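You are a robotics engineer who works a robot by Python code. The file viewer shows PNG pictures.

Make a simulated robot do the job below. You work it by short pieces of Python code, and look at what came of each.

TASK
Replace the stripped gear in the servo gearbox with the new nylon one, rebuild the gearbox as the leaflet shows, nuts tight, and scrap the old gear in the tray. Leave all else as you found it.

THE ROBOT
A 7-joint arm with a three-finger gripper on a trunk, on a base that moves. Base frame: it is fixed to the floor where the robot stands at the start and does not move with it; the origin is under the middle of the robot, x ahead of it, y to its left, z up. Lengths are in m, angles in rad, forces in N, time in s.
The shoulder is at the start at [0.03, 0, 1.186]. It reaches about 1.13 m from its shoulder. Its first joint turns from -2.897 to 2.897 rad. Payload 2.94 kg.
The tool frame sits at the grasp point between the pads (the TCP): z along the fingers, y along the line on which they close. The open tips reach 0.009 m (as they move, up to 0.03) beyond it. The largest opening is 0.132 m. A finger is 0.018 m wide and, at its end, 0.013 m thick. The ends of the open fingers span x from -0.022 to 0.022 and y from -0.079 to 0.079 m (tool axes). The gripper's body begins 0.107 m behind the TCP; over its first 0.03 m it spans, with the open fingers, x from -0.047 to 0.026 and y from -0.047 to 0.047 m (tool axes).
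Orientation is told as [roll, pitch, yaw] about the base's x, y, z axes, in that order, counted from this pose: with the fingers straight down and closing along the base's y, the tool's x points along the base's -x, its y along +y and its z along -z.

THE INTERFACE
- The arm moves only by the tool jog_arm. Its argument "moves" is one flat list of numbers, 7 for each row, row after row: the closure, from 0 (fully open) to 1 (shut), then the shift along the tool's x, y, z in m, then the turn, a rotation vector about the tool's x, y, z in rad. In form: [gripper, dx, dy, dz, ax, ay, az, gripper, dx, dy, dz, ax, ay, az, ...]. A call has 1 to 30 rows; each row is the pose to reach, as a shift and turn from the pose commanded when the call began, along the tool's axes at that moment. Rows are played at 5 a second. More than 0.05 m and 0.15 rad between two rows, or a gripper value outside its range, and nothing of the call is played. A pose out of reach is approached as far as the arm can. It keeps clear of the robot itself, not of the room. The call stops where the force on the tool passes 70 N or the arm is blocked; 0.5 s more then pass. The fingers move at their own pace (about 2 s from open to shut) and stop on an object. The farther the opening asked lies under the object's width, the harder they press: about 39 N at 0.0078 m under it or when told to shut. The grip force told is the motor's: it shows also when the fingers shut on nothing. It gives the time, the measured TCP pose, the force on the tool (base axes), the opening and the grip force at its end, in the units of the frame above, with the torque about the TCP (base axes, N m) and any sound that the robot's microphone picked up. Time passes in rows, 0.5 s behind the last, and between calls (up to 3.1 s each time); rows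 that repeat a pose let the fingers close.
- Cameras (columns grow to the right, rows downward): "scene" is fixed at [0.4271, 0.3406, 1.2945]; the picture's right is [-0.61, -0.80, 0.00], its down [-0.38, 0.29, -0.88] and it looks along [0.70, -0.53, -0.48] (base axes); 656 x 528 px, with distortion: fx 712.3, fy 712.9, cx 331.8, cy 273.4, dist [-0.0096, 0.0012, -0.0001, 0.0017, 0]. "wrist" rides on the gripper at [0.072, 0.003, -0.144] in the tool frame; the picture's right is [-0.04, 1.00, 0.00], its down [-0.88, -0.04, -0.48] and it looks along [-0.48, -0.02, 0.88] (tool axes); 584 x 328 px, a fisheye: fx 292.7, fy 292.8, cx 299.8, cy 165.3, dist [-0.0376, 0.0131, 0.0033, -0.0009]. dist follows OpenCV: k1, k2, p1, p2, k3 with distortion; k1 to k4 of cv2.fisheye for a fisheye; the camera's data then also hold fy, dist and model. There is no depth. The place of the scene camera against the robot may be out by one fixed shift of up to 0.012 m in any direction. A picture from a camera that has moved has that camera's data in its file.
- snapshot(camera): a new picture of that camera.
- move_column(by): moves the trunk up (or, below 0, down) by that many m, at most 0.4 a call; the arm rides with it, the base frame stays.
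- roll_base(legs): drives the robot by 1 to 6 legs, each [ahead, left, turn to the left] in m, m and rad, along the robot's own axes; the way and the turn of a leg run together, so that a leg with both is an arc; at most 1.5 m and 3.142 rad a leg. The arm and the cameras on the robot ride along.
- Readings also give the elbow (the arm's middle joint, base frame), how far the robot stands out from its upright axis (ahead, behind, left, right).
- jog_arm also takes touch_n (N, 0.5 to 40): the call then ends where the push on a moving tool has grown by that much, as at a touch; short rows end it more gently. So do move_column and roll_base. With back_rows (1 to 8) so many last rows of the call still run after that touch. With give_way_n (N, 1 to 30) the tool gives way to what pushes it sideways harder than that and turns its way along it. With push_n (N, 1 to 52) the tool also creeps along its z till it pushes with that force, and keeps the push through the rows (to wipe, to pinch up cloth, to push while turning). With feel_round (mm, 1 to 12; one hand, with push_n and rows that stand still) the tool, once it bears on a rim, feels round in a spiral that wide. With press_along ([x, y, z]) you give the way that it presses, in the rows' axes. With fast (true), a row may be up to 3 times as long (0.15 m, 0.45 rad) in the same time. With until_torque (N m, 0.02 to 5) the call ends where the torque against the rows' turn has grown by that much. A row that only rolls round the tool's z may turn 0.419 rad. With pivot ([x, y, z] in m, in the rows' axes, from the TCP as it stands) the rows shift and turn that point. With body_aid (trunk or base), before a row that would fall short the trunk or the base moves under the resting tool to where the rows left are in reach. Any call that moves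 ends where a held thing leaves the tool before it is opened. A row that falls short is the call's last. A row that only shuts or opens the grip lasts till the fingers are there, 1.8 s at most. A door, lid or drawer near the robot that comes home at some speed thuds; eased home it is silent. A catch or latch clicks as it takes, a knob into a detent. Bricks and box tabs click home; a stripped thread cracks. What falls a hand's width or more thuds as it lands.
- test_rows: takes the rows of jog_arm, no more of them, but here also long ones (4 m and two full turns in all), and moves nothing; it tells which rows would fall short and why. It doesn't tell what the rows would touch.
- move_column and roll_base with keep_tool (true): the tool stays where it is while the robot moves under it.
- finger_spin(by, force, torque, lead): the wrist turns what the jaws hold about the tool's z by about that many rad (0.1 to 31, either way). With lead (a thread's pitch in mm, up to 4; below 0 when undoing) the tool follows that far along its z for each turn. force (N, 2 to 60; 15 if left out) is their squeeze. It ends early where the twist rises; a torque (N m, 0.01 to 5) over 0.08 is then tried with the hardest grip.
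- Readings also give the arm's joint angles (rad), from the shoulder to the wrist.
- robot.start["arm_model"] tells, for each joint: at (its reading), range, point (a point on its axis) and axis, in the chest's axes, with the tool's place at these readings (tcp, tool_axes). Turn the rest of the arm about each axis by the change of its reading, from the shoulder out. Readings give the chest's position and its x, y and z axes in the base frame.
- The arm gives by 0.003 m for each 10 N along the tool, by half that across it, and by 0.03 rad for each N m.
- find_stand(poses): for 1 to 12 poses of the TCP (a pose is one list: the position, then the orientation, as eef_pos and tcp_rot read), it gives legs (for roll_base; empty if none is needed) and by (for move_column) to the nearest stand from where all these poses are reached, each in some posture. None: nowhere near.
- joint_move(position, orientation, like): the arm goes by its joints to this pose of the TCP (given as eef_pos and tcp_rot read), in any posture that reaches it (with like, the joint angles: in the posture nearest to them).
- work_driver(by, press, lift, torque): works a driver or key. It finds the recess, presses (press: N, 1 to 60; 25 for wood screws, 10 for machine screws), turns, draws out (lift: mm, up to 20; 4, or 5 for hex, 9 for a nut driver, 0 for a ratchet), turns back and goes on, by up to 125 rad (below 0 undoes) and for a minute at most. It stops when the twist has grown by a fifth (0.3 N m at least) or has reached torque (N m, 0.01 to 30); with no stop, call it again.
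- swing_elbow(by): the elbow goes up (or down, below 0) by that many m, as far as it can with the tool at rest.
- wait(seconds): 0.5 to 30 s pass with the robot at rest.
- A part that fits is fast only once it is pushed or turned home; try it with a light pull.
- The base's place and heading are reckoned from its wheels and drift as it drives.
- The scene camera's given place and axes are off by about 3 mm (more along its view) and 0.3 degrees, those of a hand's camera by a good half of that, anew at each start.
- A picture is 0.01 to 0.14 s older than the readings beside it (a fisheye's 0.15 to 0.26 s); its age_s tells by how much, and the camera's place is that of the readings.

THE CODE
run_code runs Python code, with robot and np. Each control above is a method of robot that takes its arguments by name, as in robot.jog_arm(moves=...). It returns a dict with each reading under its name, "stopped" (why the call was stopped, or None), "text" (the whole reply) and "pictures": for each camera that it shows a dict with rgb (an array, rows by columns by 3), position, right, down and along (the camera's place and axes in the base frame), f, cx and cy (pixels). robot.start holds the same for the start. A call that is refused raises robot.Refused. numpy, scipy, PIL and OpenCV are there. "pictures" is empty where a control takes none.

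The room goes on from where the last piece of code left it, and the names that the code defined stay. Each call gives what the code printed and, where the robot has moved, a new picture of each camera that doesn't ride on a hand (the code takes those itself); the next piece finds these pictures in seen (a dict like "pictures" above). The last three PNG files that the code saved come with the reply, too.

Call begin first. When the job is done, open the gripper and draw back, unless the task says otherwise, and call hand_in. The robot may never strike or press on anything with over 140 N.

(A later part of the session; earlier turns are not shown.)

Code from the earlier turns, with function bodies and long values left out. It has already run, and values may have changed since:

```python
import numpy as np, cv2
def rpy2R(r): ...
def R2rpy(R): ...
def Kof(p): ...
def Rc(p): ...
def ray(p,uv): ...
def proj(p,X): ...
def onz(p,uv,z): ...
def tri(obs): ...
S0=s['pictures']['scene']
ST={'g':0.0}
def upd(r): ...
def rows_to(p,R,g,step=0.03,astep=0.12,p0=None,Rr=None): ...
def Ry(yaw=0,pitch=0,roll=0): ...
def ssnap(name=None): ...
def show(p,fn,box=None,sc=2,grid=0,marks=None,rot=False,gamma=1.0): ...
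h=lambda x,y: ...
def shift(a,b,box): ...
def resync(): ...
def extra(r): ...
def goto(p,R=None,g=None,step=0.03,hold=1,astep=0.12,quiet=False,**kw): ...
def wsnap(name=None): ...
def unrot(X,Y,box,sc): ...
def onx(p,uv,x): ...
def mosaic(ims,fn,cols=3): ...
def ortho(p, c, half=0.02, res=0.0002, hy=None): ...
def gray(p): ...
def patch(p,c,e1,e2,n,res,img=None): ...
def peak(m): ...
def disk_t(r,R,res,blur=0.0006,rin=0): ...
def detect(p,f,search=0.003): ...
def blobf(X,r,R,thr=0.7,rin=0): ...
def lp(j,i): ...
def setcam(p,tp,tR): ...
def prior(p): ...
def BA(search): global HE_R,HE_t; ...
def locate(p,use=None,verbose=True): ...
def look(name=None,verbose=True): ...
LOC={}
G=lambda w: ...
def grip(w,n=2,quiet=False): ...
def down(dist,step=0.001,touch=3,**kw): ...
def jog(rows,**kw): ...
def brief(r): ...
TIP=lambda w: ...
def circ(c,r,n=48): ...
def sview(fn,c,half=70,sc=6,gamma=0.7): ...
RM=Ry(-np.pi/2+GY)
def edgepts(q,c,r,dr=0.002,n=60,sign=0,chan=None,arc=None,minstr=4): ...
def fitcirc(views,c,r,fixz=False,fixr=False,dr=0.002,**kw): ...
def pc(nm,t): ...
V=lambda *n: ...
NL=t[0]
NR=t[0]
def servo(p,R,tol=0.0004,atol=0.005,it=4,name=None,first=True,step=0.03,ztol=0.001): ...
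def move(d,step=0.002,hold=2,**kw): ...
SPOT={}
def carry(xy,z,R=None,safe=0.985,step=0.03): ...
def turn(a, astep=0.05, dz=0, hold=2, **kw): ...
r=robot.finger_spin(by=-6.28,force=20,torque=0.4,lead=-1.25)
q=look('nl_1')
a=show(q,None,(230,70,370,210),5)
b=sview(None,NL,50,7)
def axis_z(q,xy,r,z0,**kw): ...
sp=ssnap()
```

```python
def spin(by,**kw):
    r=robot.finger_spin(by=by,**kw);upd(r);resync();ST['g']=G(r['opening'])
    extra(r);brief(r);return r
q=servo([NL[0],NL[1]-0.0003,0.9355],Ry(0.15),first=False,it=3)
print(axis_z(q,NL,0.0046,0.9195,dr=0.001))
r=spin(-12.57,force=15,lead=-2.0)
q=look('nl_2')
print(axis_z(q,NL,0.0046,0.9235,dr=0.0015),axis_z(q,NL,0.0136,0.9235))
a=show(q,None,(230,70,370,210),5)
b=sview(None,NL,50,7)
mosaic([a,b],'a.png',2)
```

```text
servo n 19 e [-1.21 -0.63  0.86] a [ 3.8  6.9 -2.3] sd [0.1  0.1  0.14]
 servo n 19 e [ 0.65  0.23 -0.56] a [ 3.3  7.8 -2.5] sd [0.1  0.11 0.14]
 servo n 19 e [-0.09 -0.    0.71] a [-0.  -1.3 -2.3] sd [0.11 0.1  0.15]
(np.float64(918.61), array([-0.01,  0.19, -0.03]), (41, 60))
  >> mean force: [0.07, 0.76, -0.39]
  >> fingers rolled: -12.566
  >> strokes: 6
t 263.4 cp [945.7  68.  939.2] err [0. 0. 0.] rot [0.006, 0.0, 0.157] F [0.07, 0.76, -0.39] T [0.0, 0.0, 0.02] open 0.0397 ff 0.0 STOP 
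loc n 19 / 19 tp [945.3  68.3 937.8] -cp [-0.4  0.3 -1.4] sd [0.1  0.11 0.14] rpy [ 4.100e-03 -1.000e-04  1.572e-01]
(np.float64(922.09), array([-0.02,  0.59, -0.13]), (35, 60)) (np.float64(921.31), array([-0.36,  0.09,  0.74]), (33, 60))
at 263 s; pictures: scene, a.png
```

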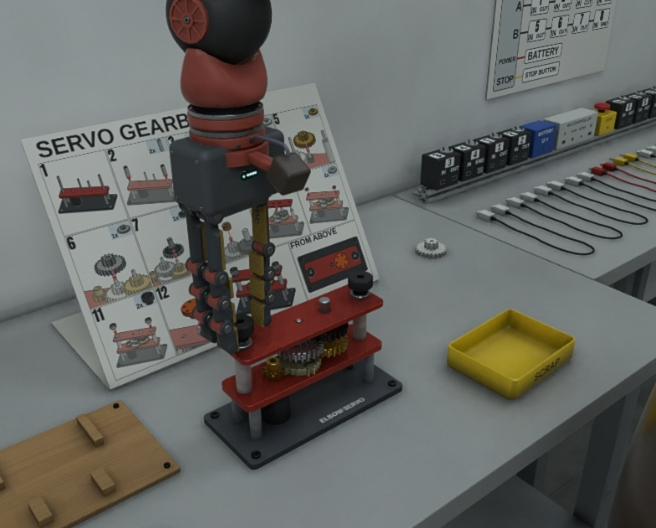

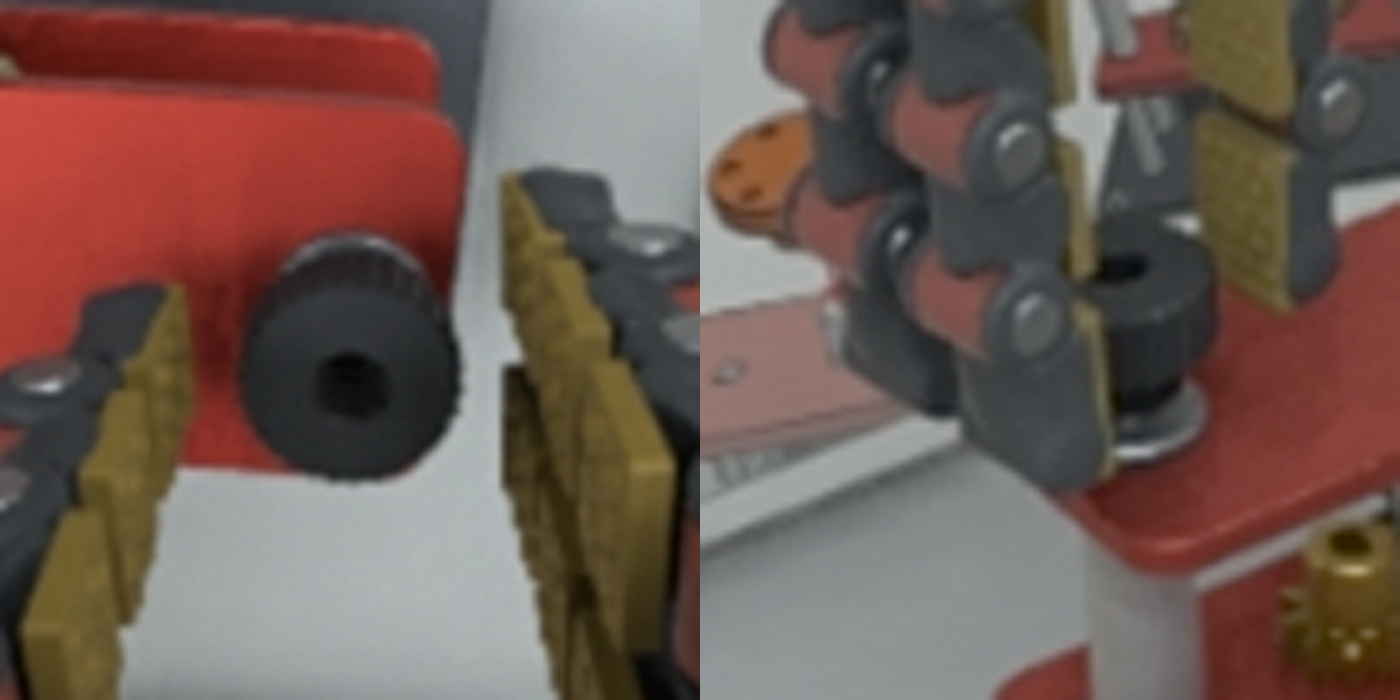

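```python
r=spin(-31,force=15,lead=-1.25)
q=look('nl_3')
a=show(q,None,(230,70,370,210),5)
b=sview(None,NL,50,7)
mosaic([a,b],'a.png',2)
```

```text
>> fingers rolled: -5.934
  >> strokes: 3
  >> stopped: it has come off its thread and is still held
t 284.2 cp [945.7  69.5 944.7] err [0. 0. 0.] rot [0.006, -0.008, 2.958] F [-1.2, 0.4, -0.3] T [0.04, 0.02, 0.02] open 0.027 ff 39.1 STOP it has come off its thread and is still held
loc n 4 / 5 tp [945.5  68.7 944.4] -cp [-0.2 -0.8 -0.3] sd [0.24 0.25 0.46] rpy [ 0.0049 -0.0062  2.9585]
at 284 s; pictures: scene, a.png
```

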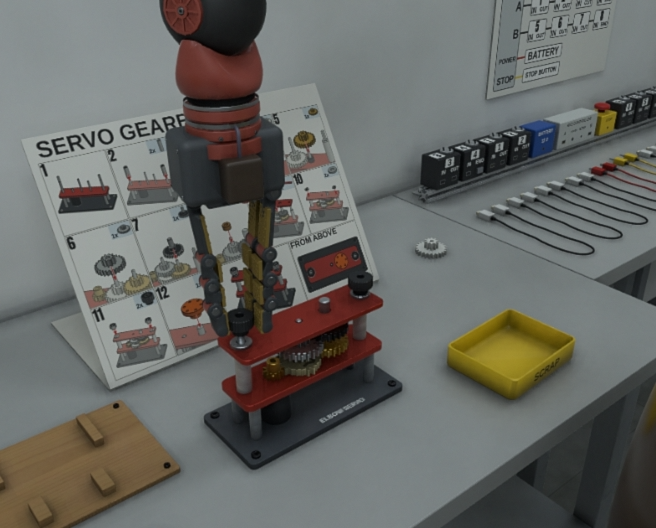

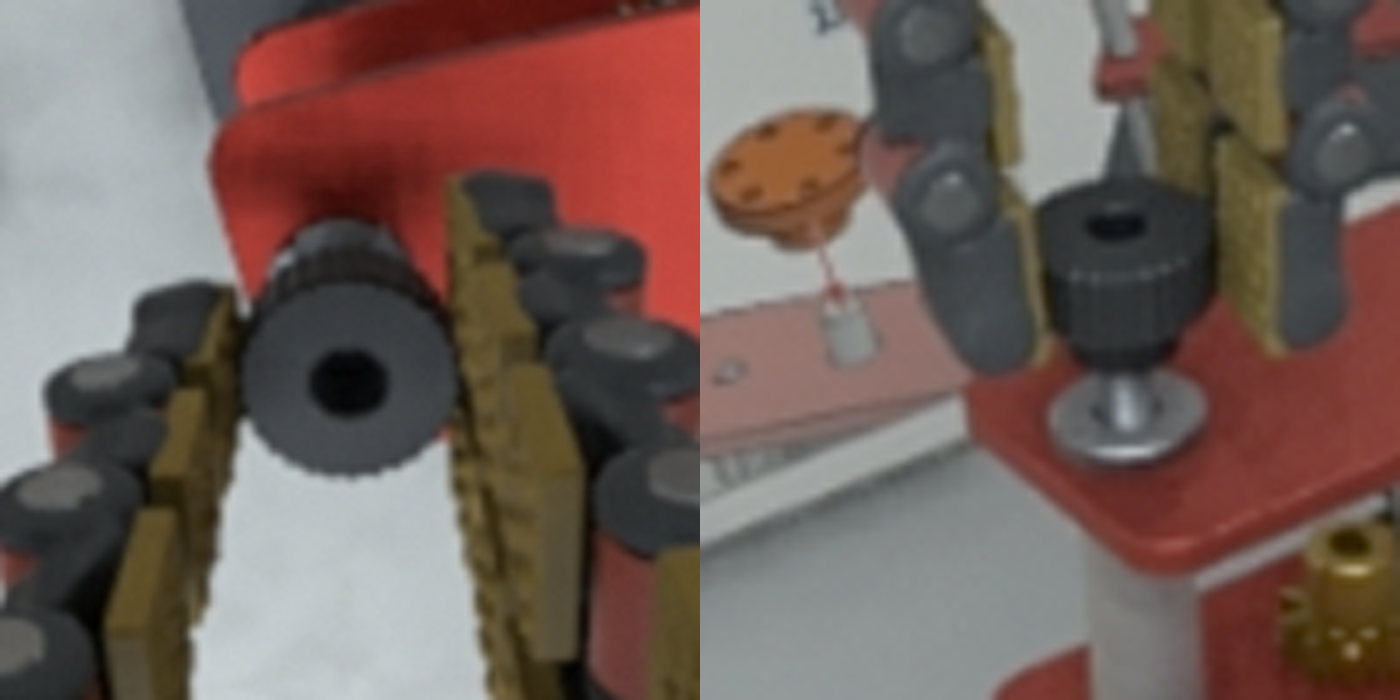

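```python
ST['g']=1.0
move([0,0,0.012],step=0.002)
move([0,0,0.03],step=0.015,quiet=True)
goto(ST['cp'],Ry(0.6),astep=0.14,quiet=True)
def setdown(name,xy,zexp,wopen,R=None,safe=0.985,margin=0.007):
    carry(xy,zexp+margin,RM if R is None else R,safe=safe)
    r=down(margin+0.006,0.001,2.0)
    if not r['stopped']: print('NO TOUCH');return None
    r=move([0,0,-0.0004],hold=3)
    SPOT[name]=(ST['cp'].copy(),ST['cR'].copy())
    q0=look(name+'_down',verbose=False)
    grip(r['opening']+0.002,quiet=True);grip(wopen,quiet=True)
    q1=look(name+'_rel',verbose=False)
    move([0,0,0.035],step=0.008,quiet=True)
    q2=look(name+'_left')
    return [show(q,None,(230,60,370,210),4) for q in (q0,q1,q2)]
ims=setdown('nutL',(0.85,0.15),0.817,0.042)
mosaic(ims,'a.png',3)
```

```text
t 286.1 cp [945.7  69.5 956.7] err [ 1.6 -0.6 -0.8] rot [0.005, -0.007, 2.96] F [-0.35, -0.07, -0.34] T [0.02, 0.02, -0.01] open 0.027 ff 38.6 STOP 
t 297.3 cp [850. 150. 824.] err [-0.4 -2.1  0.1] rot [0.003, 0.002, -1.54] F [0.2, 0.01, -0.76] T [-0.02, -0.02, -0.01] open 0.027 ff 38.7 STOP 
t 299.7 cp [850. 150. 815.] err [-1.2  0.4  0. ] rot [0.003, 0.001, -1.54] F [0.1, 0.3, -0.2] T [-0.01, -0.01, -0.03] open 0.027 ff 39.2 STOP stopped in row 10: the force on the tool changed by as much as was asked; the commanded pose now lies on the r
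t 300.6 cp [850.  150.  814.6] err [-1.   0.9  1.1] rot [0.001, 0.001, -1.538] F [-0.16, -0.37, 2.14] T [0.0, 0.01, -0.01] open 0.027 ff 38.8 STOP 
loc n 7 / 7 tp [849.7 148.5 849.7] -cp [-0.3 -1.5  0.1] sd [0.2  0.19 0.56] rpy [-1.6000e-03 -6.0000e-04 -1.5412e+00]
at 304 s; pictures: scene, a.png
```

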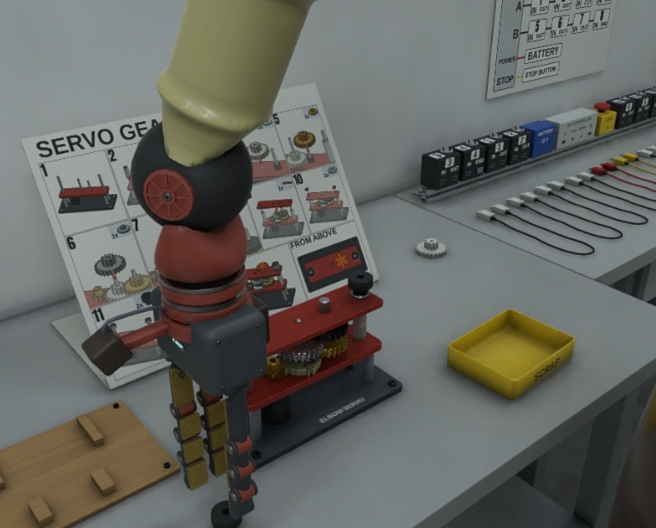

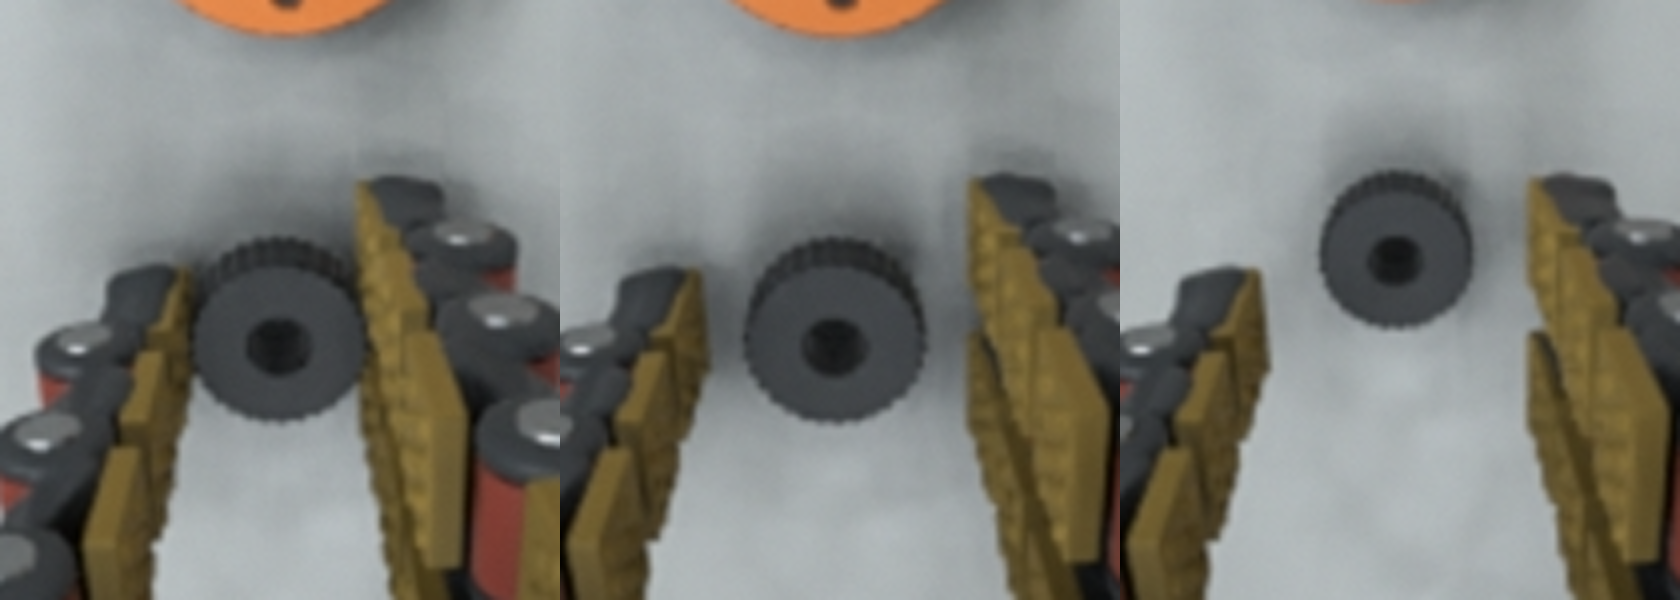

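```python
ST['off']=np.array([-0.001,0.002,0])
carry(NR[:2]+ST['off'][:2],0.962,RM,safe=0.975)
q=servo([NR[0]-0.0003,NR[1],0.9335],RM,name='nr_grasp',step=0.008)
grip(0.030);grip(0.019,3)
q=look('nr_held')
for i in range(4):
    r=turn(0.04,0.02)
r=spin(-31,force=20,torque=0.4,lead=-1.25)
q=look('nr_3')
a=show(q,None,(230,70,370,210),5)
b=sview(None,NR,50,7)
mosaic([a,b],'a.png',2)
```

```text
t 309.2 cp [948.9 -84.9 962. ] err [1.8 0.3 0.7] rot [-0.003, -0.002, -1.541] F [0.15, 0.08, -0.65] T [0.04, -0.03, 0.01] open 0.0416 ff 0.1 STOP 
 servo n 14 e [ 0.32 -0.67 -0.44] a [ 2.4 -2.3 -0.8] sd [0.2  0.29 0.37]
 servo n 14 e [-0.59 -0.31 -0.37] a [ 2.6 -1.4 -0.9] sd [0.2  0.29 0.37]
 servo n 14 e [-0.51 -0.32 -0.54] a [ 2.7 -0.9 -0.7] sd [0.2  0.29 0.38]
 servo n 14 e [ 0.46 -0.31 -0.01] a [ 2.4 -1.1 -0.7] sd [0.2  0.29 0.37]
t 313.5 cp [948.1 -85.9 932.5] err [ 1.7 -0.3  1.3] rot [-0.003, -0.003, -1.541] F [0.16, -0.07, -0.18] T [0.05, 0.04, -0.02] open 0.0297 ff 0.0 STOP 
t 315.1 cp [948.1 -85.9 932.5] err [-0.  -0.1  1.6] rot [-0.001, 0.0, -1.54] F [0.78, 0.01, 0.56] T [-0.05, 0.05, 0.02] open 0.0272 ff 38.0 STOP 
loc n 14 / 14 tp [949.8 -87.  933.4] -cp [ 1.7 -1.1  1. ] sd [0.2  0.29 0.36] rpy [-6.0000e-04 -2.0000e-04 -1.5402e+00]
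t 316.0 cp [948.1 -85.9 932.5] err [-0.  -0.1  1.6] rot [-0.002, 0.0, -1.5] F [2.65, 0.32, 1.5] T [0.01, 0.03, -0.14] open 0.0272 ff 38.1 STOP 
t 316.9 cp [948.1 -85.9 932.5] err [-0.  -0.1  1.6] rot [-0.001, -0.001, -1.463] F [3.49, -0.12, 0.18] T [0.0, -0.03, -0.14] open 0.0272 ff 38.2 STOP 
t 317.8 cp [948.1 -85.9 932.5] err [-0.1 -0.1  1.7] rot [0.0, 0.002, -1.424] F [2.01, -2.54, 1.7] T [0.03, -0.08, -0.11] open 0.0272 ff 37.5 STOP 
t 318.7 cp [948.1 -85.9 932.5] err [-0.1 -0.1  1.7] rot [0.0, 0.0, -1.383] F [2.58, -0.74, 1.52] T [0.0, 0.04, -0.05] open 0.0272 ff 37.7 STOP 
  >> mean force: [-0.24, -0.04, -0.03]
  >> fingers rolled: -16.755
  >> strokes: 6
t 379.8 cp [950.1 -87.9 938.4] err [0. 0. 0.] rot [-0.015, -0.008, 2.808] F [-0.24, -0.04, -0.03] T [-0.01, 0.0, 0.02] open 0.0408 ff 0.1 STOP 
loc n 7 / 10 tp [950.1 -87.6 939.1] -cp [-0.   0.3  0.7] sd [0.23 0.2  0.39] rpy [-0.0154 -0.0077  2.8105]
at 380 s; pictures: scene, a.png
```

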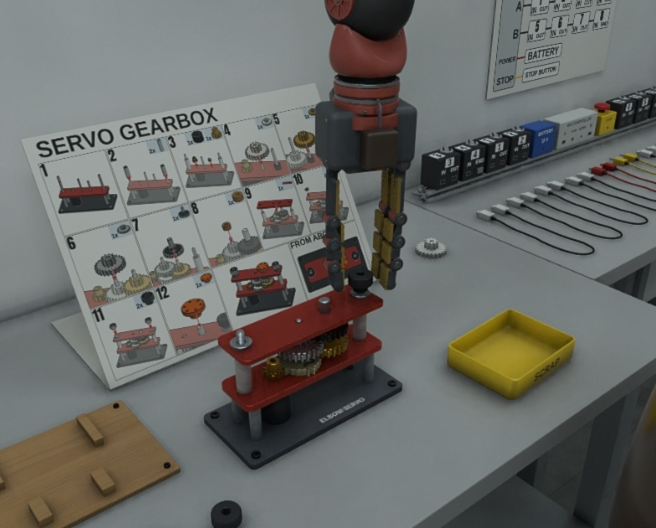

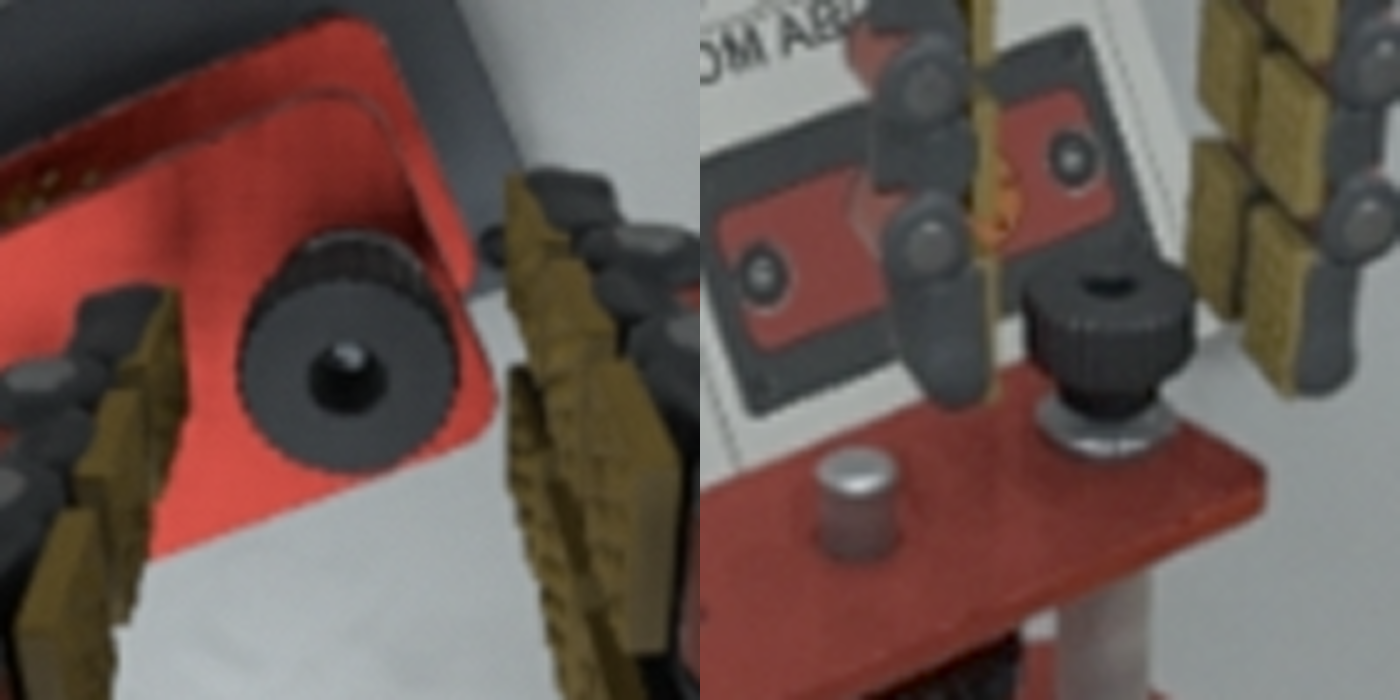

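```python
goto([NR[0],NR[1],0.9375],Ry(1.2),astep=0.14,quiet=True)
ST['off']=np.zeros(3)
q=servo([NR[0],NR[1],0.937],Ry(-0.3))
r=spin(-20,force=15,lead=-1.25)
q=look('nr_4')
a=show(q,None,(230,70,370,210),5)
b=sview(None,NR,50,7)
mosaic([a,b],'a.png',2)
```

```text
servo n 16 e [-0.63 -1.63  0.57] a [ 1.8  5.6 -4.6] sd [0.1  0.12 0.19]
 servo n 16 e [-0.48 -0.15 -0.28] a [-2.7  8.8 -3.1] sd [0.1  0.12 0.2 ]
 servo n 16 e [ 0.45 -0.19  0.42] a [ 0.  -4.9 -3.4] sd [0.11 0.12 0.19]
 servo n 16 e [ 0.26 -0.34 -0.05] a [-5.7 -0.5  6.1] sd [0.1  0.12 0.19]
  >> fingers rolled: -9.25
  >> strokes: 4
  >> stopped: it has come off its thread and is still held
t 422.8 cp [949.3 -85.1 945.7] err [0. 0. 0.] rot [0.01, -0.011, 2.666] F [0.4, -0.6, -0.8] T [-0.01, -0.06, 0.01] open 0.0273 ff 38.9 STOP it has come off its thread and is still held
loc n 9 / 10 tp [949.5 -86.1 946.5] -cp [ 0.2 -1.   0.8] sd [0.2  0.15 0.33] rpy [ 0.0059 -0.0094  2.6665]
at 423 s; pictures: scene, a.png
```

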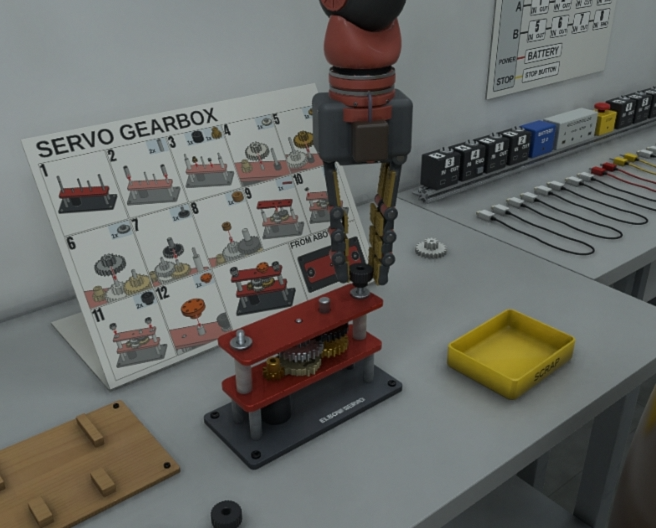

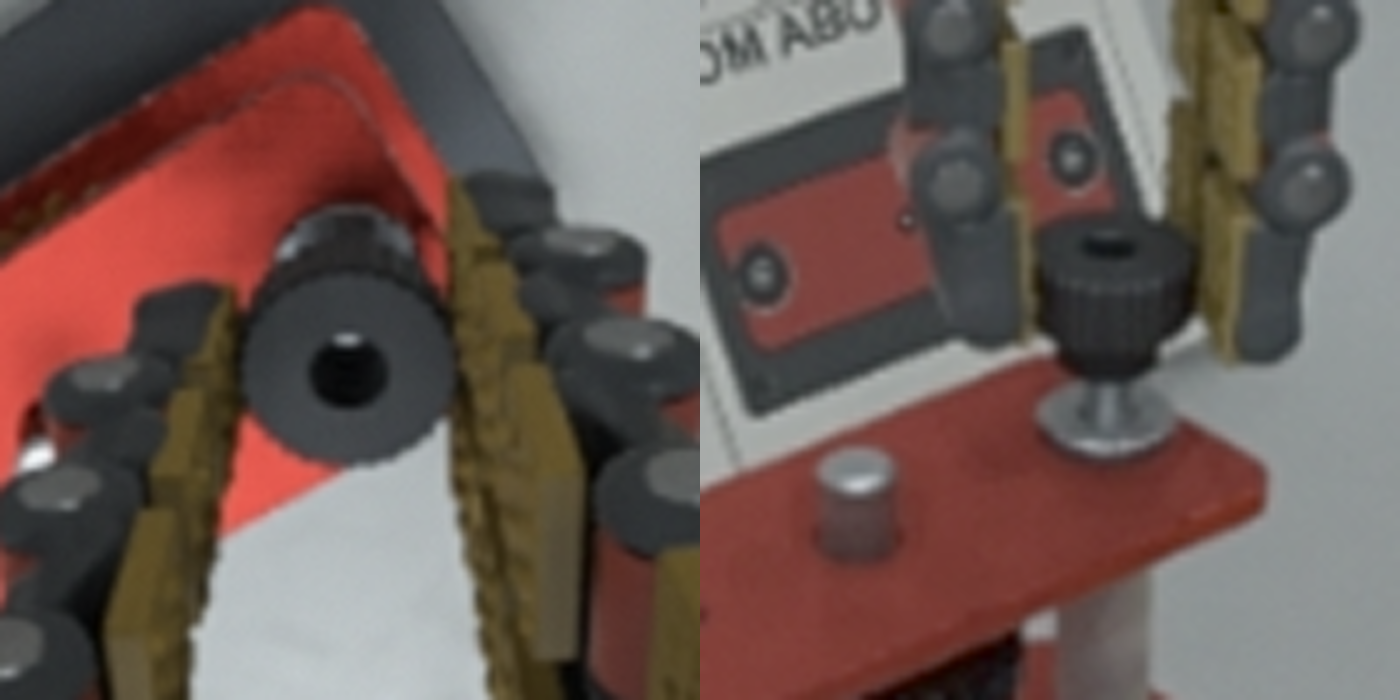

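```python
ST['g']=1.0
move([0,0,0.012],step=0.002)
move([0,0,0.03],step=0.015,quiet=True)
goto(ST['cp'],Ry(0.6),astep=0.14,quiet=True)
ims=setdown('nutR',(0.84,0.085),0.817,0.042)
mosaic(ims,'a.png',3)
grip(0.06,quiet=True)
W=[]
for p,yaw in [((0.945,0.069,0.95),-1.54),((0.945,0.03,0.95),-1.54),((0.945,0.069,0.95),0),((0.95,-0.087,0.95),0),((0.95,-0.087,0.95),-1.54),((0.95,-0.04,0.95),1.2),((0.945,0.069,0.95),1.2)]:
    if len(W)==0: carry(p[:2],p[2],Ry(yaw),safe=0.97)
    else: goto(p,Ry(yaw),hold=2,quiet=True)
    W.append(look())
ims=[]
for q in W:
    for c in (NL,NR):
        ims.append(ortho(q,[c[0],c[1],0.897],0.018,0.00015)[0])
mosaic(ims[0::2]+ims[1::2],'b.png',7)
```

```text
t 424.6 cp [949.3 -85.1 957.7] err [ 1.2 -0.9  0.5] rot [0.01, -0.012, 2.666] F [-0.19, 0.61, -0.32] T [0.02, -0.04, 0.01] open 0.0273 ff 38.7 STOP 
t 435.9 cp [840.  85. 824.] err [-0.1  0.2  2.5] rot [0.001, 0.006, -1.537] F [0.44, 0.34, -0.89] T [0.03, 0.0, 0.01] open 0.0273 ff 38.8 STOP 
t 438.2 cp [840.   85.  817.3] err [1.3 0.2 0. ] rot [-0.001, 0.006, -1.537] F [-0.5, -0.5, -0.5] T [-0.03, 0.03, -0.01] open 0.0273 ff 39.3 STOP stopped in row 9: the force on the tool changed by as much as was asked; the commanded pose now lies on the ro
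t 439.2 cp [840.   85.  816.9] err [ 0.3 -1.   1.1] rot [0.001, 0.005, -1.536] F [0.01, -0.06, 1.49] T [0.03, 0.0, 0.01] open 0.0273 ff 38.9 STOP 
loc n 8 / 8 tp [839.9  82.5 851.7] -cp [-0.1 -2.5 -0.2] sd [0.12 0.15 0.39] rpy [-3.0000e-04  1.9000e-03 -1.5399e+00]
t 448.1 cp [945.  69. 950.] err [-2.3 -0.2  1. ] rot [0.001, 0.002, -1.539] F [0.12, 0.02, 0.02] T [0.01, 0.0, 0.01] open 0.0599 ff 0.1 STOP 
loc n 19 / 19 tp [944.5  67.2 950.7] -cp [-0.5 -1.8  0.7] sd [0.15 0.17 0.2 ] rpy [ 1.0000e-03  7.0000e-04 -1.5398e+00]
loc n 21 / 21 tp [945.5  28.3 951.5] -cp [ 0.5 -1.7  1.5] sd [0.14 0.15 0.2 ] rpy [ 0.0022  0.0046 -1.5396]
loc n 17 / 18 tp [945.1  68.9 950.2] -cp [ 0.1 -0.1  0.2] sd [0.13 0.12 0.15] rpy [0.0033 0.0002 0.008 ]
loc n 16 / 16 tp [950.5 -87.5 951.3] -cp [ 0.5 -0.5  1.3] sd [0.14 0.13 0.2 ] rpy [ 0.0057 -0.0001  0.0039]
loc n 14 / 14 tp [951.1 -88.1 951.1] -cp [ 1.1 -1.1  1.1] sd [0.19 0.33 0.36] rpy [ 1.5000e-03  1.3000e-03 -1.5376e+00]
loc n 21 / 22 tp [949.  -41.1 950.4] -cp [-1.  -1.1  0.4] sd [0.12 0.13 0.2 ] rpy [ 8.0000e-04 -2.7000e-03  1.1995e+00]
loc n 23 / 23 tp [946.7  68.5 949.7] -cp [ 1.7 -0.5 -0.3] sd [0.11 0.11 0.16] rpy [-4.000e-04 -1.100e-03  1.202e+00]
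at 464 s; pictures: scene, a.png, b.png
```

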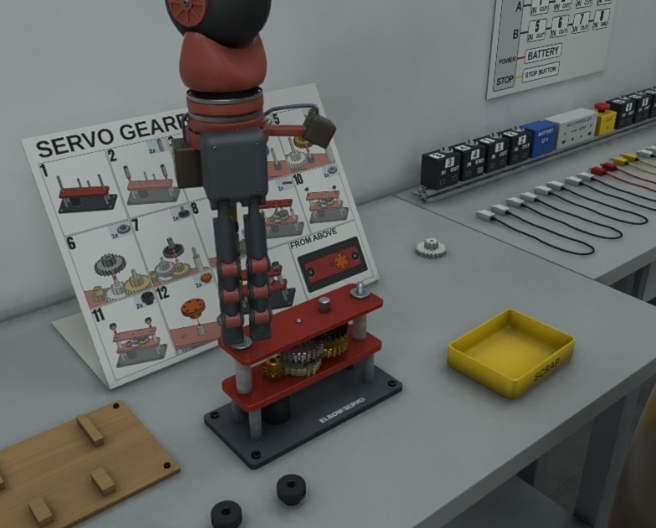

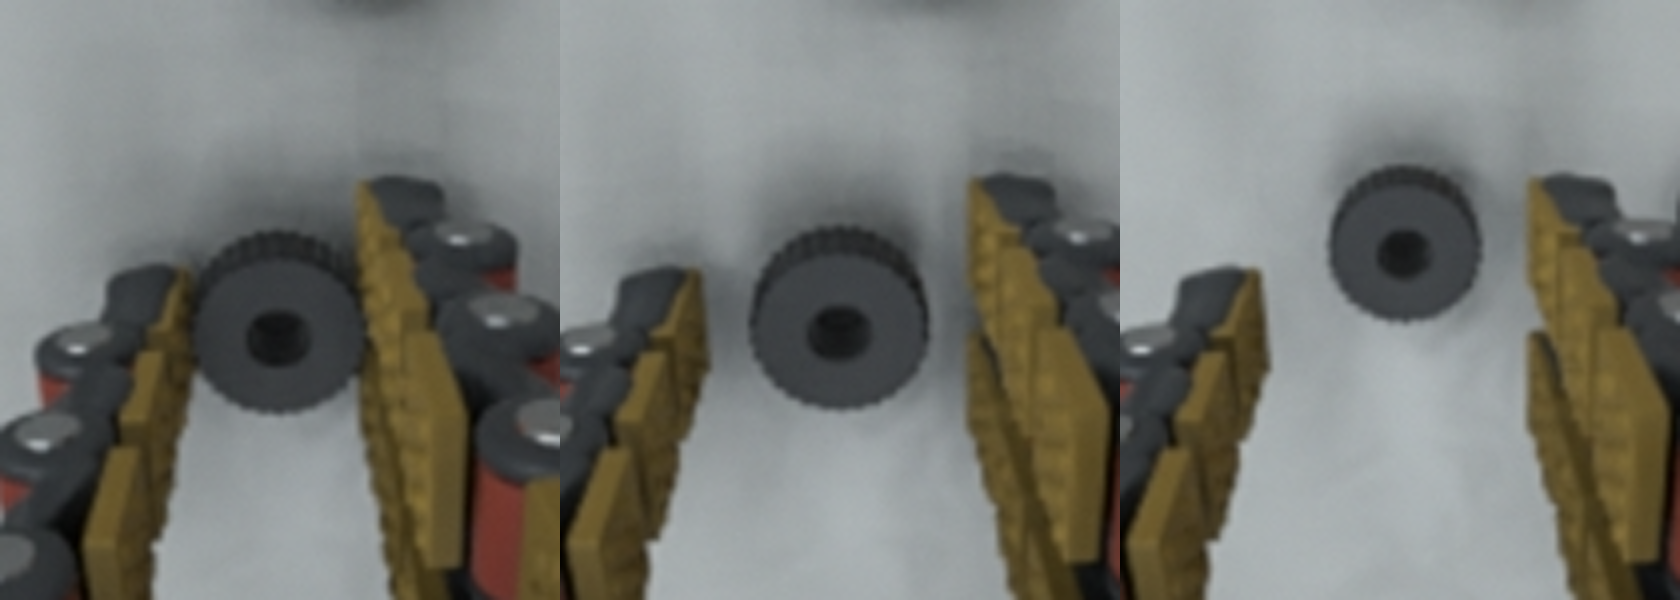

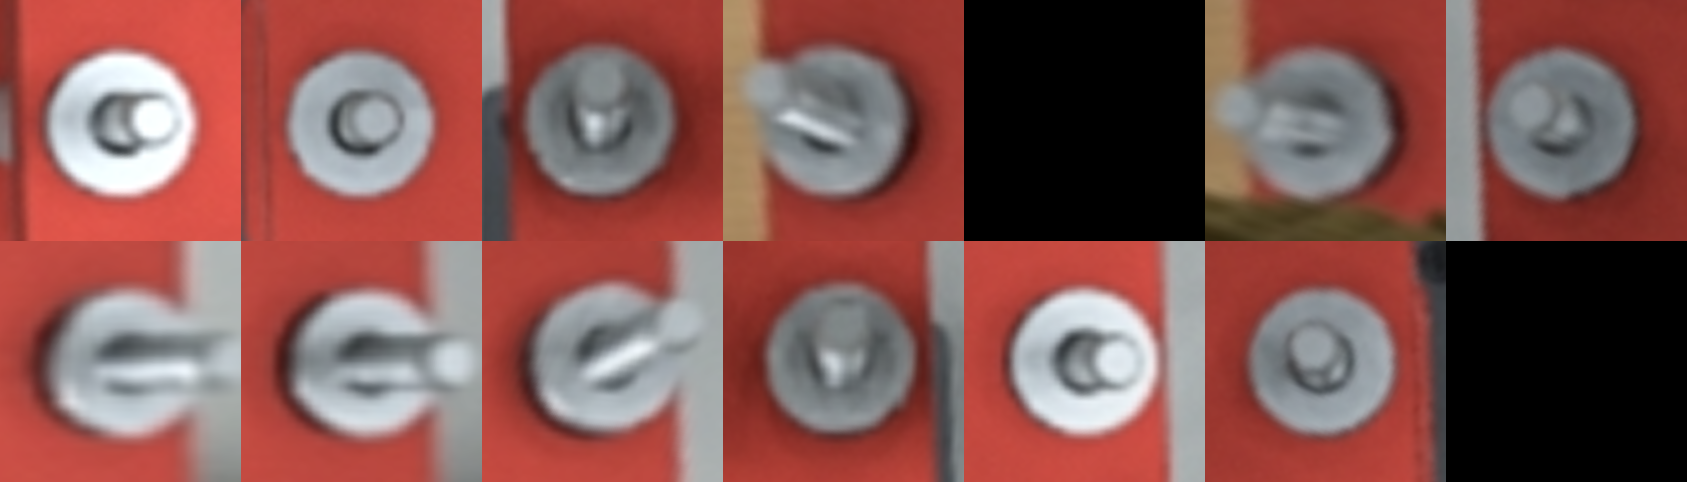

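```python
RED=dict(sign=-1,chan=[0,0.7,0.7])
t=fitcirc([W[i] for i in (0,1,2,6)],[*NL[:2],0.897],0.011,**RED);pc('wL',t);WL=t[0]
t=fitcirc([W[i] for i in (2,3,4,5)],[*NR[:2],0.897],0.011,**RED);pc('wR',t);WR=t[0]
grip(0.029,quiet=True)
goto([0.945,0.069,0.955],Ry(-0.2),quiet=True,astep=0.14)
ST['off']=np.array([0,0.0015,-0.0005])
goto([0.945,0.070,0.955],RM,quiet=True,astep=0.14)
q=servo([WL[0]-0.0003,WL[1],0.928],RM,step=0.008)
r=down(0.008,0.0005,1.5)
r=move([0,0,-0.0003],hold=3)
q=look('wl_touch')
a=show(q,None,(230,70,370,210),5)
b=sview(None,NL-[0,0,0.015],50,7)
mosaic([a,b],'a.png',2)
```

```text
wL [944.82  69.2  898.47] 10.79 (186, 240)
wR [949.81 -86.42 898.26] 10.81 (179, 232)
 servo n 19 e [-0.45 -0.53 -0.05] a [-0.4 -2.2 -1. ] sd [0.14 0.16 0.19]
 servo n 20 e [0.24 0.39 0.09] a [-1.8 -0.3 -1.9] sd [0.14 0.14 0.18]
 servo n 20 e [ 0.08  0.35 -0.14] a [-1.8 -0.1 -1.7] sd [0.14 0.14 0.18]
t 474.8 cp [944.3  70.5 924.3] err [-0.3 -1.9  0. ] rot [0.001, 0.003, -1.539] F [-0.1, 0.9, 0.5] T [-0.03, -0.03, -0.01] open 0.0288 ff 0.1 STOP stopped in row 10: the force on the tool changed by as much as was asked; the commanded pose now lies on the r
t 475.7 cp [944.3  70.5 924. ] err [-0.3 -2.   0.3] rot [0.001, 0.003, -1.539] F [0.33, -0.05, 0.77] T [-0.04, -0.01, 0.0] open 0.0288 ff 0.0 STOP 
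loc n 19 / 19 tp [944.2  68.8 923.8] -cp [-0.1 -1.7 -0.2] sd [0.15 0.14 0.18] rpy [ 9.0000e-04  1.2000e-03 -1.5405e+00]
at 476 s; pictures: scene, a.png
```

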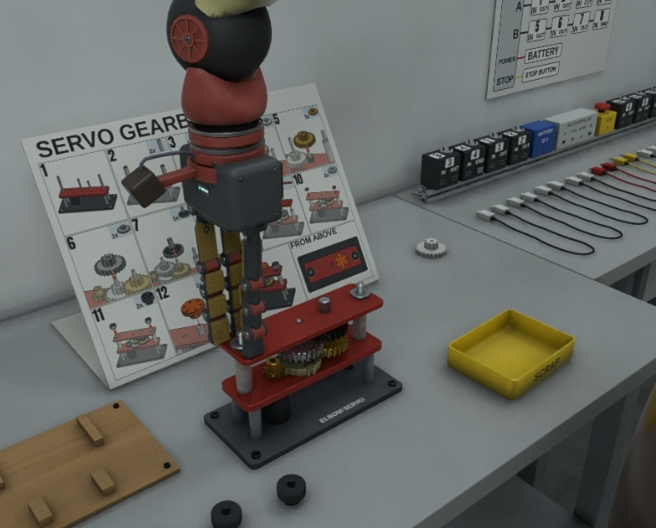

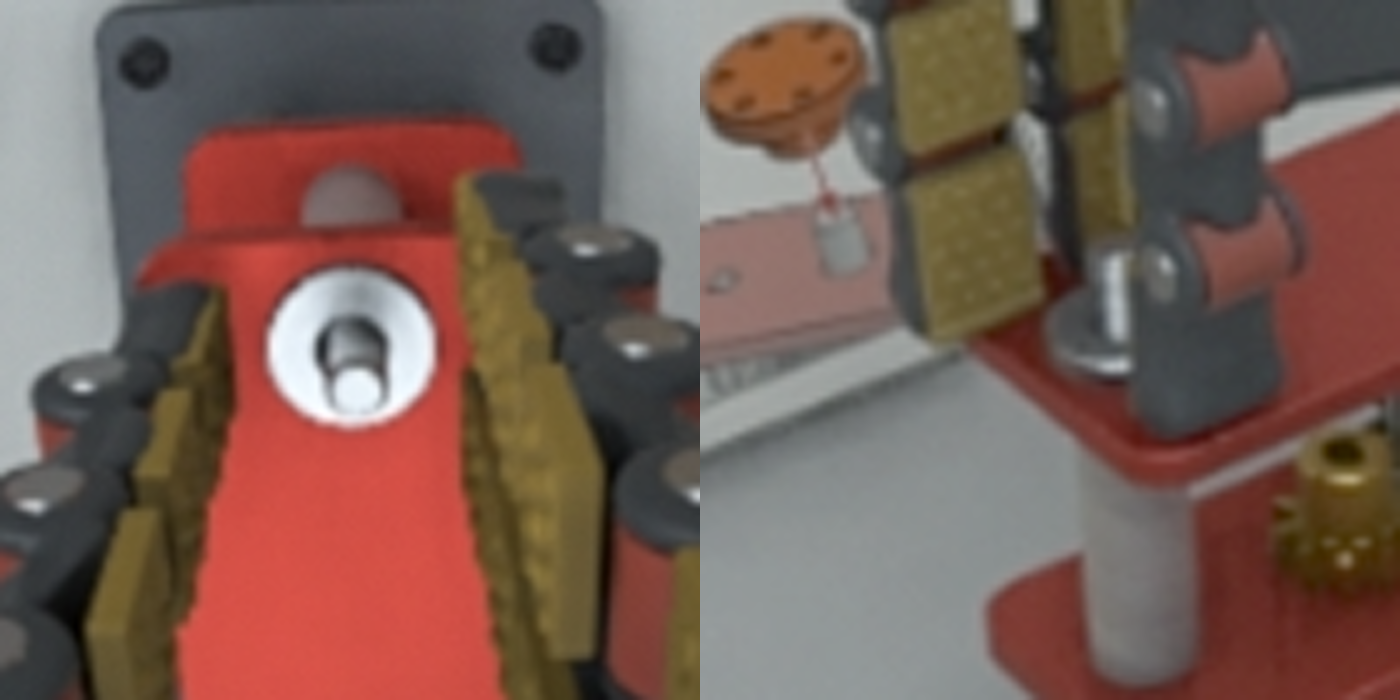

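```python
grip(0.0245);r=grip(0.018,3)
q=look('wl_held');a=show(q,None,(230,70,370,210),4)
r=move([0,0,0.004],step=0.001)
q=look();b=show(q,None,(230,70,370,210),4)
r=move([0,0,0.014],step=0.002)
q=look('wl_up');c=show(q,None,(230,70,370,210),4)
mosaic([a,b,c],'a.png',3)
sview('b.png',NL-[0,0,0.005],50,7)
```

```text
t 477.3 cp [944.3  70.5 924. ] err [ 0.2 -1.6  0.1] rot [0.001, 0.001, -1.539] F [-0.21, 0.15, 0.99] T [-0.02, -0.02, 0.02] open 0.024 ff 0.6 STOP 
t 478.5 cp [944.3  70.5 924. ] err [ 0.  -1.6  0. ] rot [0.004, 0.001, -1.538] F [0.95, -0.63, 0.13] T [-0.04, -0.04, 0.02] open 0.021 ff 11.4 STOP 
loc n 19 / 19 tp [944.6  69.1 923.6] -cp [ 0.3 -1.4 -0.4] sd [0.14 0.14 0.18] rpy [ 0.0041  0.0017 -1.5405]
t 479.8 cp [944.3  70.5 928. ] err [ 0.  -0.1  0.3] rot [0.006, 0.001, -1.538] F [2.52, -2.65, -0.95] T [-0.05, -0.06, -0.01] open 0.021 ff 11.7 STOP 
loc n 20 / 20 tp [944.6  69.3 927.2] -cp [ 0.4 -1.2 -0.8] sd [0.13 0.15 0.18] rpy [ 4.5000e-03  9.0000e-04 -1.5405e+00]
t 481.7 cp [944.3  70.5 942. ] err [ 0.2 -0.5  0.6] rot [0.004, 0.002, -1.538] F [-0.58, -0.31, 0.11] T [-0.03, 0.0, 0.02] open 0.021 ff 11.2 STOP 
loc n 20 / 20 tp [944.4  68.5 942. ] -cp [ 0.1 -2.   0. ] sd [0.15 0.16 0.2 ] rpy [ 0.0034  0.0033 -1.5404]
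at 482 s; pictures: scene, a.png, b.png
```

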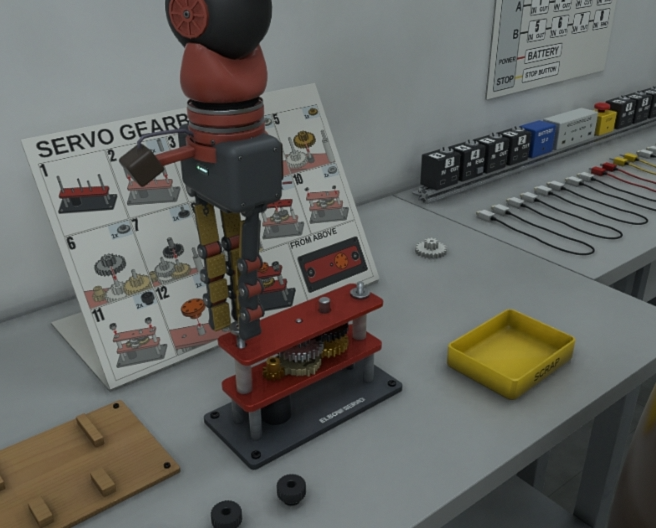

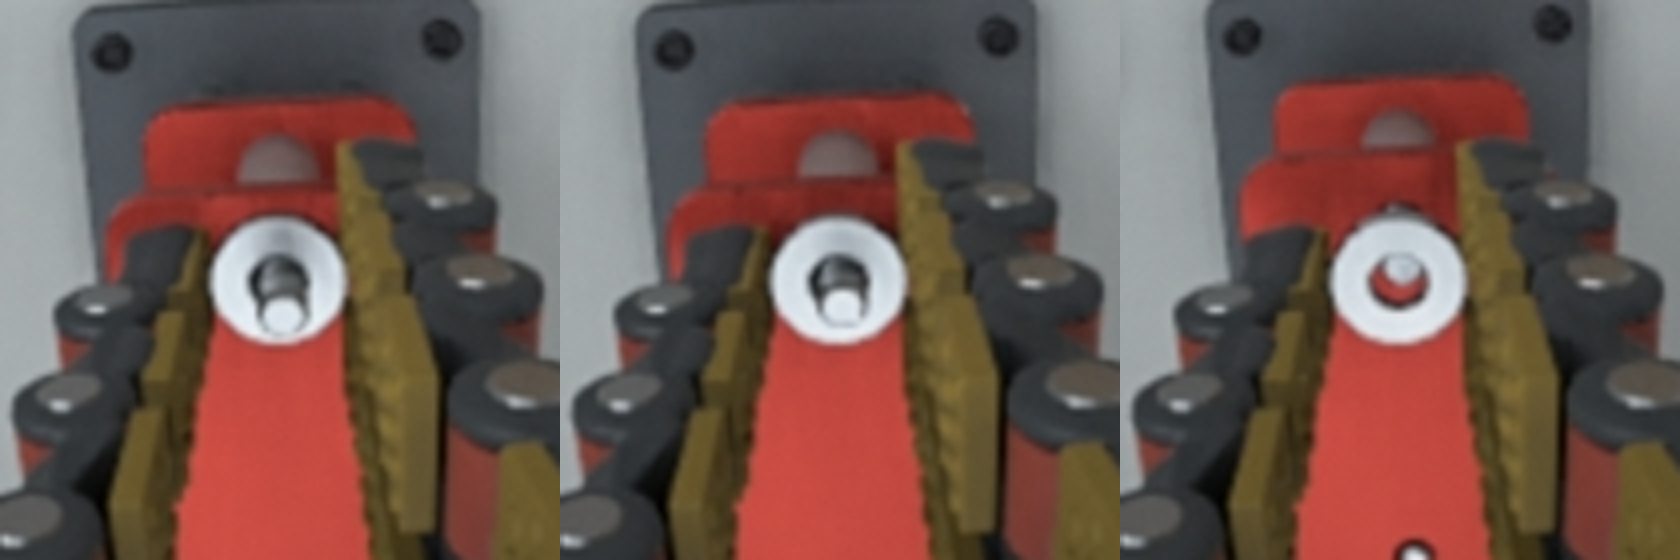

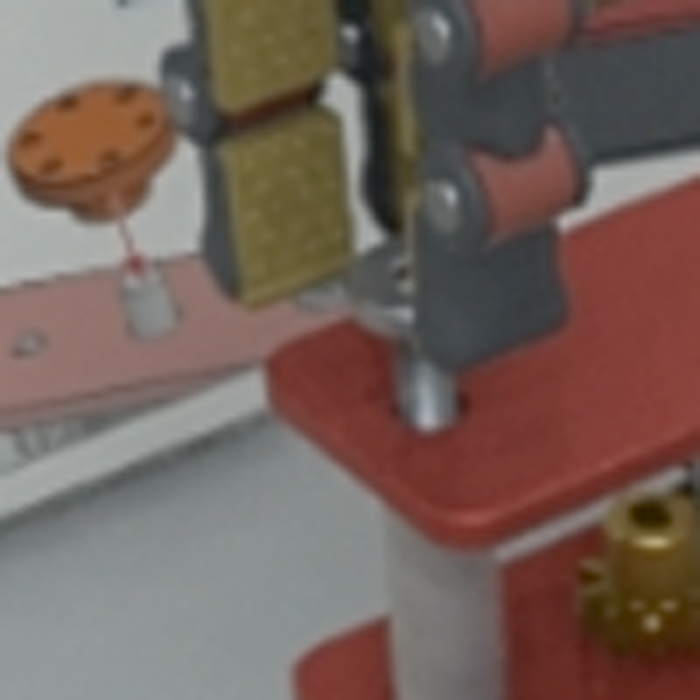

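```python
ims=setdown('wL',(0.84,0.025),0.809,0.029,safe=0.965)
ST['off']=np.array([0,0.0012,0])
carry(WR[:2]+ST['off'][:2],0.95,RM,safe=0.965)
q=servo([WR[0]-0.0003,WR[1],0.928],RM,step=0.008)
r=down(0.008,0.0005,1.5)
r=move([0,0,-0.0003],hold=3)
q=look('wr_touch')
grip(0.0245);r=grip(0.018,3)
q=look('wr_held');a=show(q,None,(230,60,370,210),4)
r=move([0,0,0.004],step=0.001)
q=look();b=show(q,None,(230,60,370,210),4)
r=move([0,0,0.014],step=0.002)
q=look('wr_up');c=show(q,None,(230,60,370,210),4)
mosaic(ims+[a,b,c],'a.png',3)
```

```text
t 486.0 cp [840.  25. 816.] err [-1.5  0.9  0.5] rot [0.003, 0.004, -1.539] F [0.21, 0.14, -0.45] T [0.01, -0.02, 0.01] open 0.021 ff 11.4 STOP 
t 488.3 cp [840.   25.  809.6] err [1.  0.4 0. ] rot [0.003, 0.004, -1.539] F [-0.1, 0.1, 0.0] T [0.0, -0.01, -0.03] open 0.021 ff 11.6 STOP stopped in row 9: the force on the tool changed by as much as was asked; the commanded pose now lies on the ro
t 489.2 cp [840.   25.  809.2] err [ 1.8 -0.6 -0.6] rot [0.003, 0.004, -1.539] F [-0.03, 0.46, 1.03] T [-0.03, 0.03, -0.01] open 0.021 ff 11.3 STOP 
loc n 8 / 8 tp [838.   23.7 842.8] -cp [-2.  -1.3 -1.4] sd [0.12 0.11 0.19] rpy [-1.5000e-03 -6.0000e-04 -1.5397e+00]
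t 497.4 cp [949.8 -85.2 950. ] err [-1.3 -0.6 -1.2] rot [0.004, 0.002, -1.539] F [0.17, -0.04, -0.22] T [-0.01, 0.0, 0.06] open 0.0287 ff 0.1 STOP 
 servo n 14 e [-0.23  0.41  1.71] a [-0.8  2.2 -1.2] sd [0.19 0.28 0.36]
 servo n 14 e [-0.66 -0.19  0.22] a [-1.3  2.8 -1.6] sd [0.19 0.28 0.37]
 servo n 14 e [ 1.4  -0.15 -0.49] a [-1.   2.7 -1.3] sd [0.19 0.29 0.37]
 servo n 14 e [-0.51  0.16 -0.15] a [-1.1  2.1 -1.3] sd [0.19 0.28 0.37]
t 503.6 cp [949.8 -85.1 924.5] err [ 0.6 -1.9  0. ] rot [0.004, 0.002, -1.539] F [0.1, 1.8, 1.6] T [0.0, -0.01, -0.03] open 0.0287 ff 0.1 STOP stopped in row 12: the force on the tool changed by as much as was asked; the commanded pose now lies on the r
t 504.5 cp [949.8 -85.1 924.2] err [ 0.5 -1.9  0.3] rot [0.004, 0.002, -1.539] F [-0.1, 0.19, 1.11] T [0.02, 0.05, 0.03] open 0.0287 ff 0.0 STOP 
loc n 14 / 14 tp [950.4 -86.8 923.6] -cp [ 0.5 -1.7 -0.6] sd [0.18 0.28 0.36] rpy [ 3.5000e-03  8.0000e-04 -1.5403e+00]
t 505.5 cp [949.8 -85.1 924.2] err [-0.2 -1.5  0. ] rot [0.002, 0.0, -1.539] F [-0.1, -0.03, 1.43] T [0.0, 0.04, 0.0] open 0.0238 ff 0.2 STOP 
t 506.7 cp [949.8 -85.1 924.2] err [-0.3 -0.6 -0.2] rot [0.004, 0.004, -1.539] F [0.01, 0.2, 1.21] T [0.03, 0.02, 0.01] open 0.0213 ff 10.9 STOP 
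loc n 14 / 15 tp [950.2 -86.3 923.6] -cp [ 0.4 -1.3 -0.6] sd [0.19 0.29 0.37] rpy [ 0.0038  0.0036 -1.5415]
t 508.1 cp [949.8 -85.1 928.2] err [ 0.2 -0.1 -0.8] rot [0.004, 0.004, -1.539] F [-0.08, 0.13, 0.28] T [-0.01, -0.02, 0.0] open 0.0213 ff 10.9 STOP 
loc n 14 / 15 tp [949.8 -86.3 927.9] -cp [ 0.  -1.2 -0.3] sd [0.19 0.29 0.37] rpy [ 0.0036  0.0042 -1.5414]
t 510.0 cp [949.8 -85.1 942.2] err [-0.  -1.6 -0.3] rot [0.004, 0.004, -1.539] F [0.11, -0.26, -0.1] T [0.01, 0.03, -0.03] open 0.0213 ff 11.4 STOP 
loc n 15 / 15 tp [950.  -86.9 941.4] -cp [ 0.2 -1.8 -0.8] sd [0.18 0.3  0.36] rpy [ 0.0036  0.0041 -1.541 ]
at 510 s; pictures: scene, a.png
```

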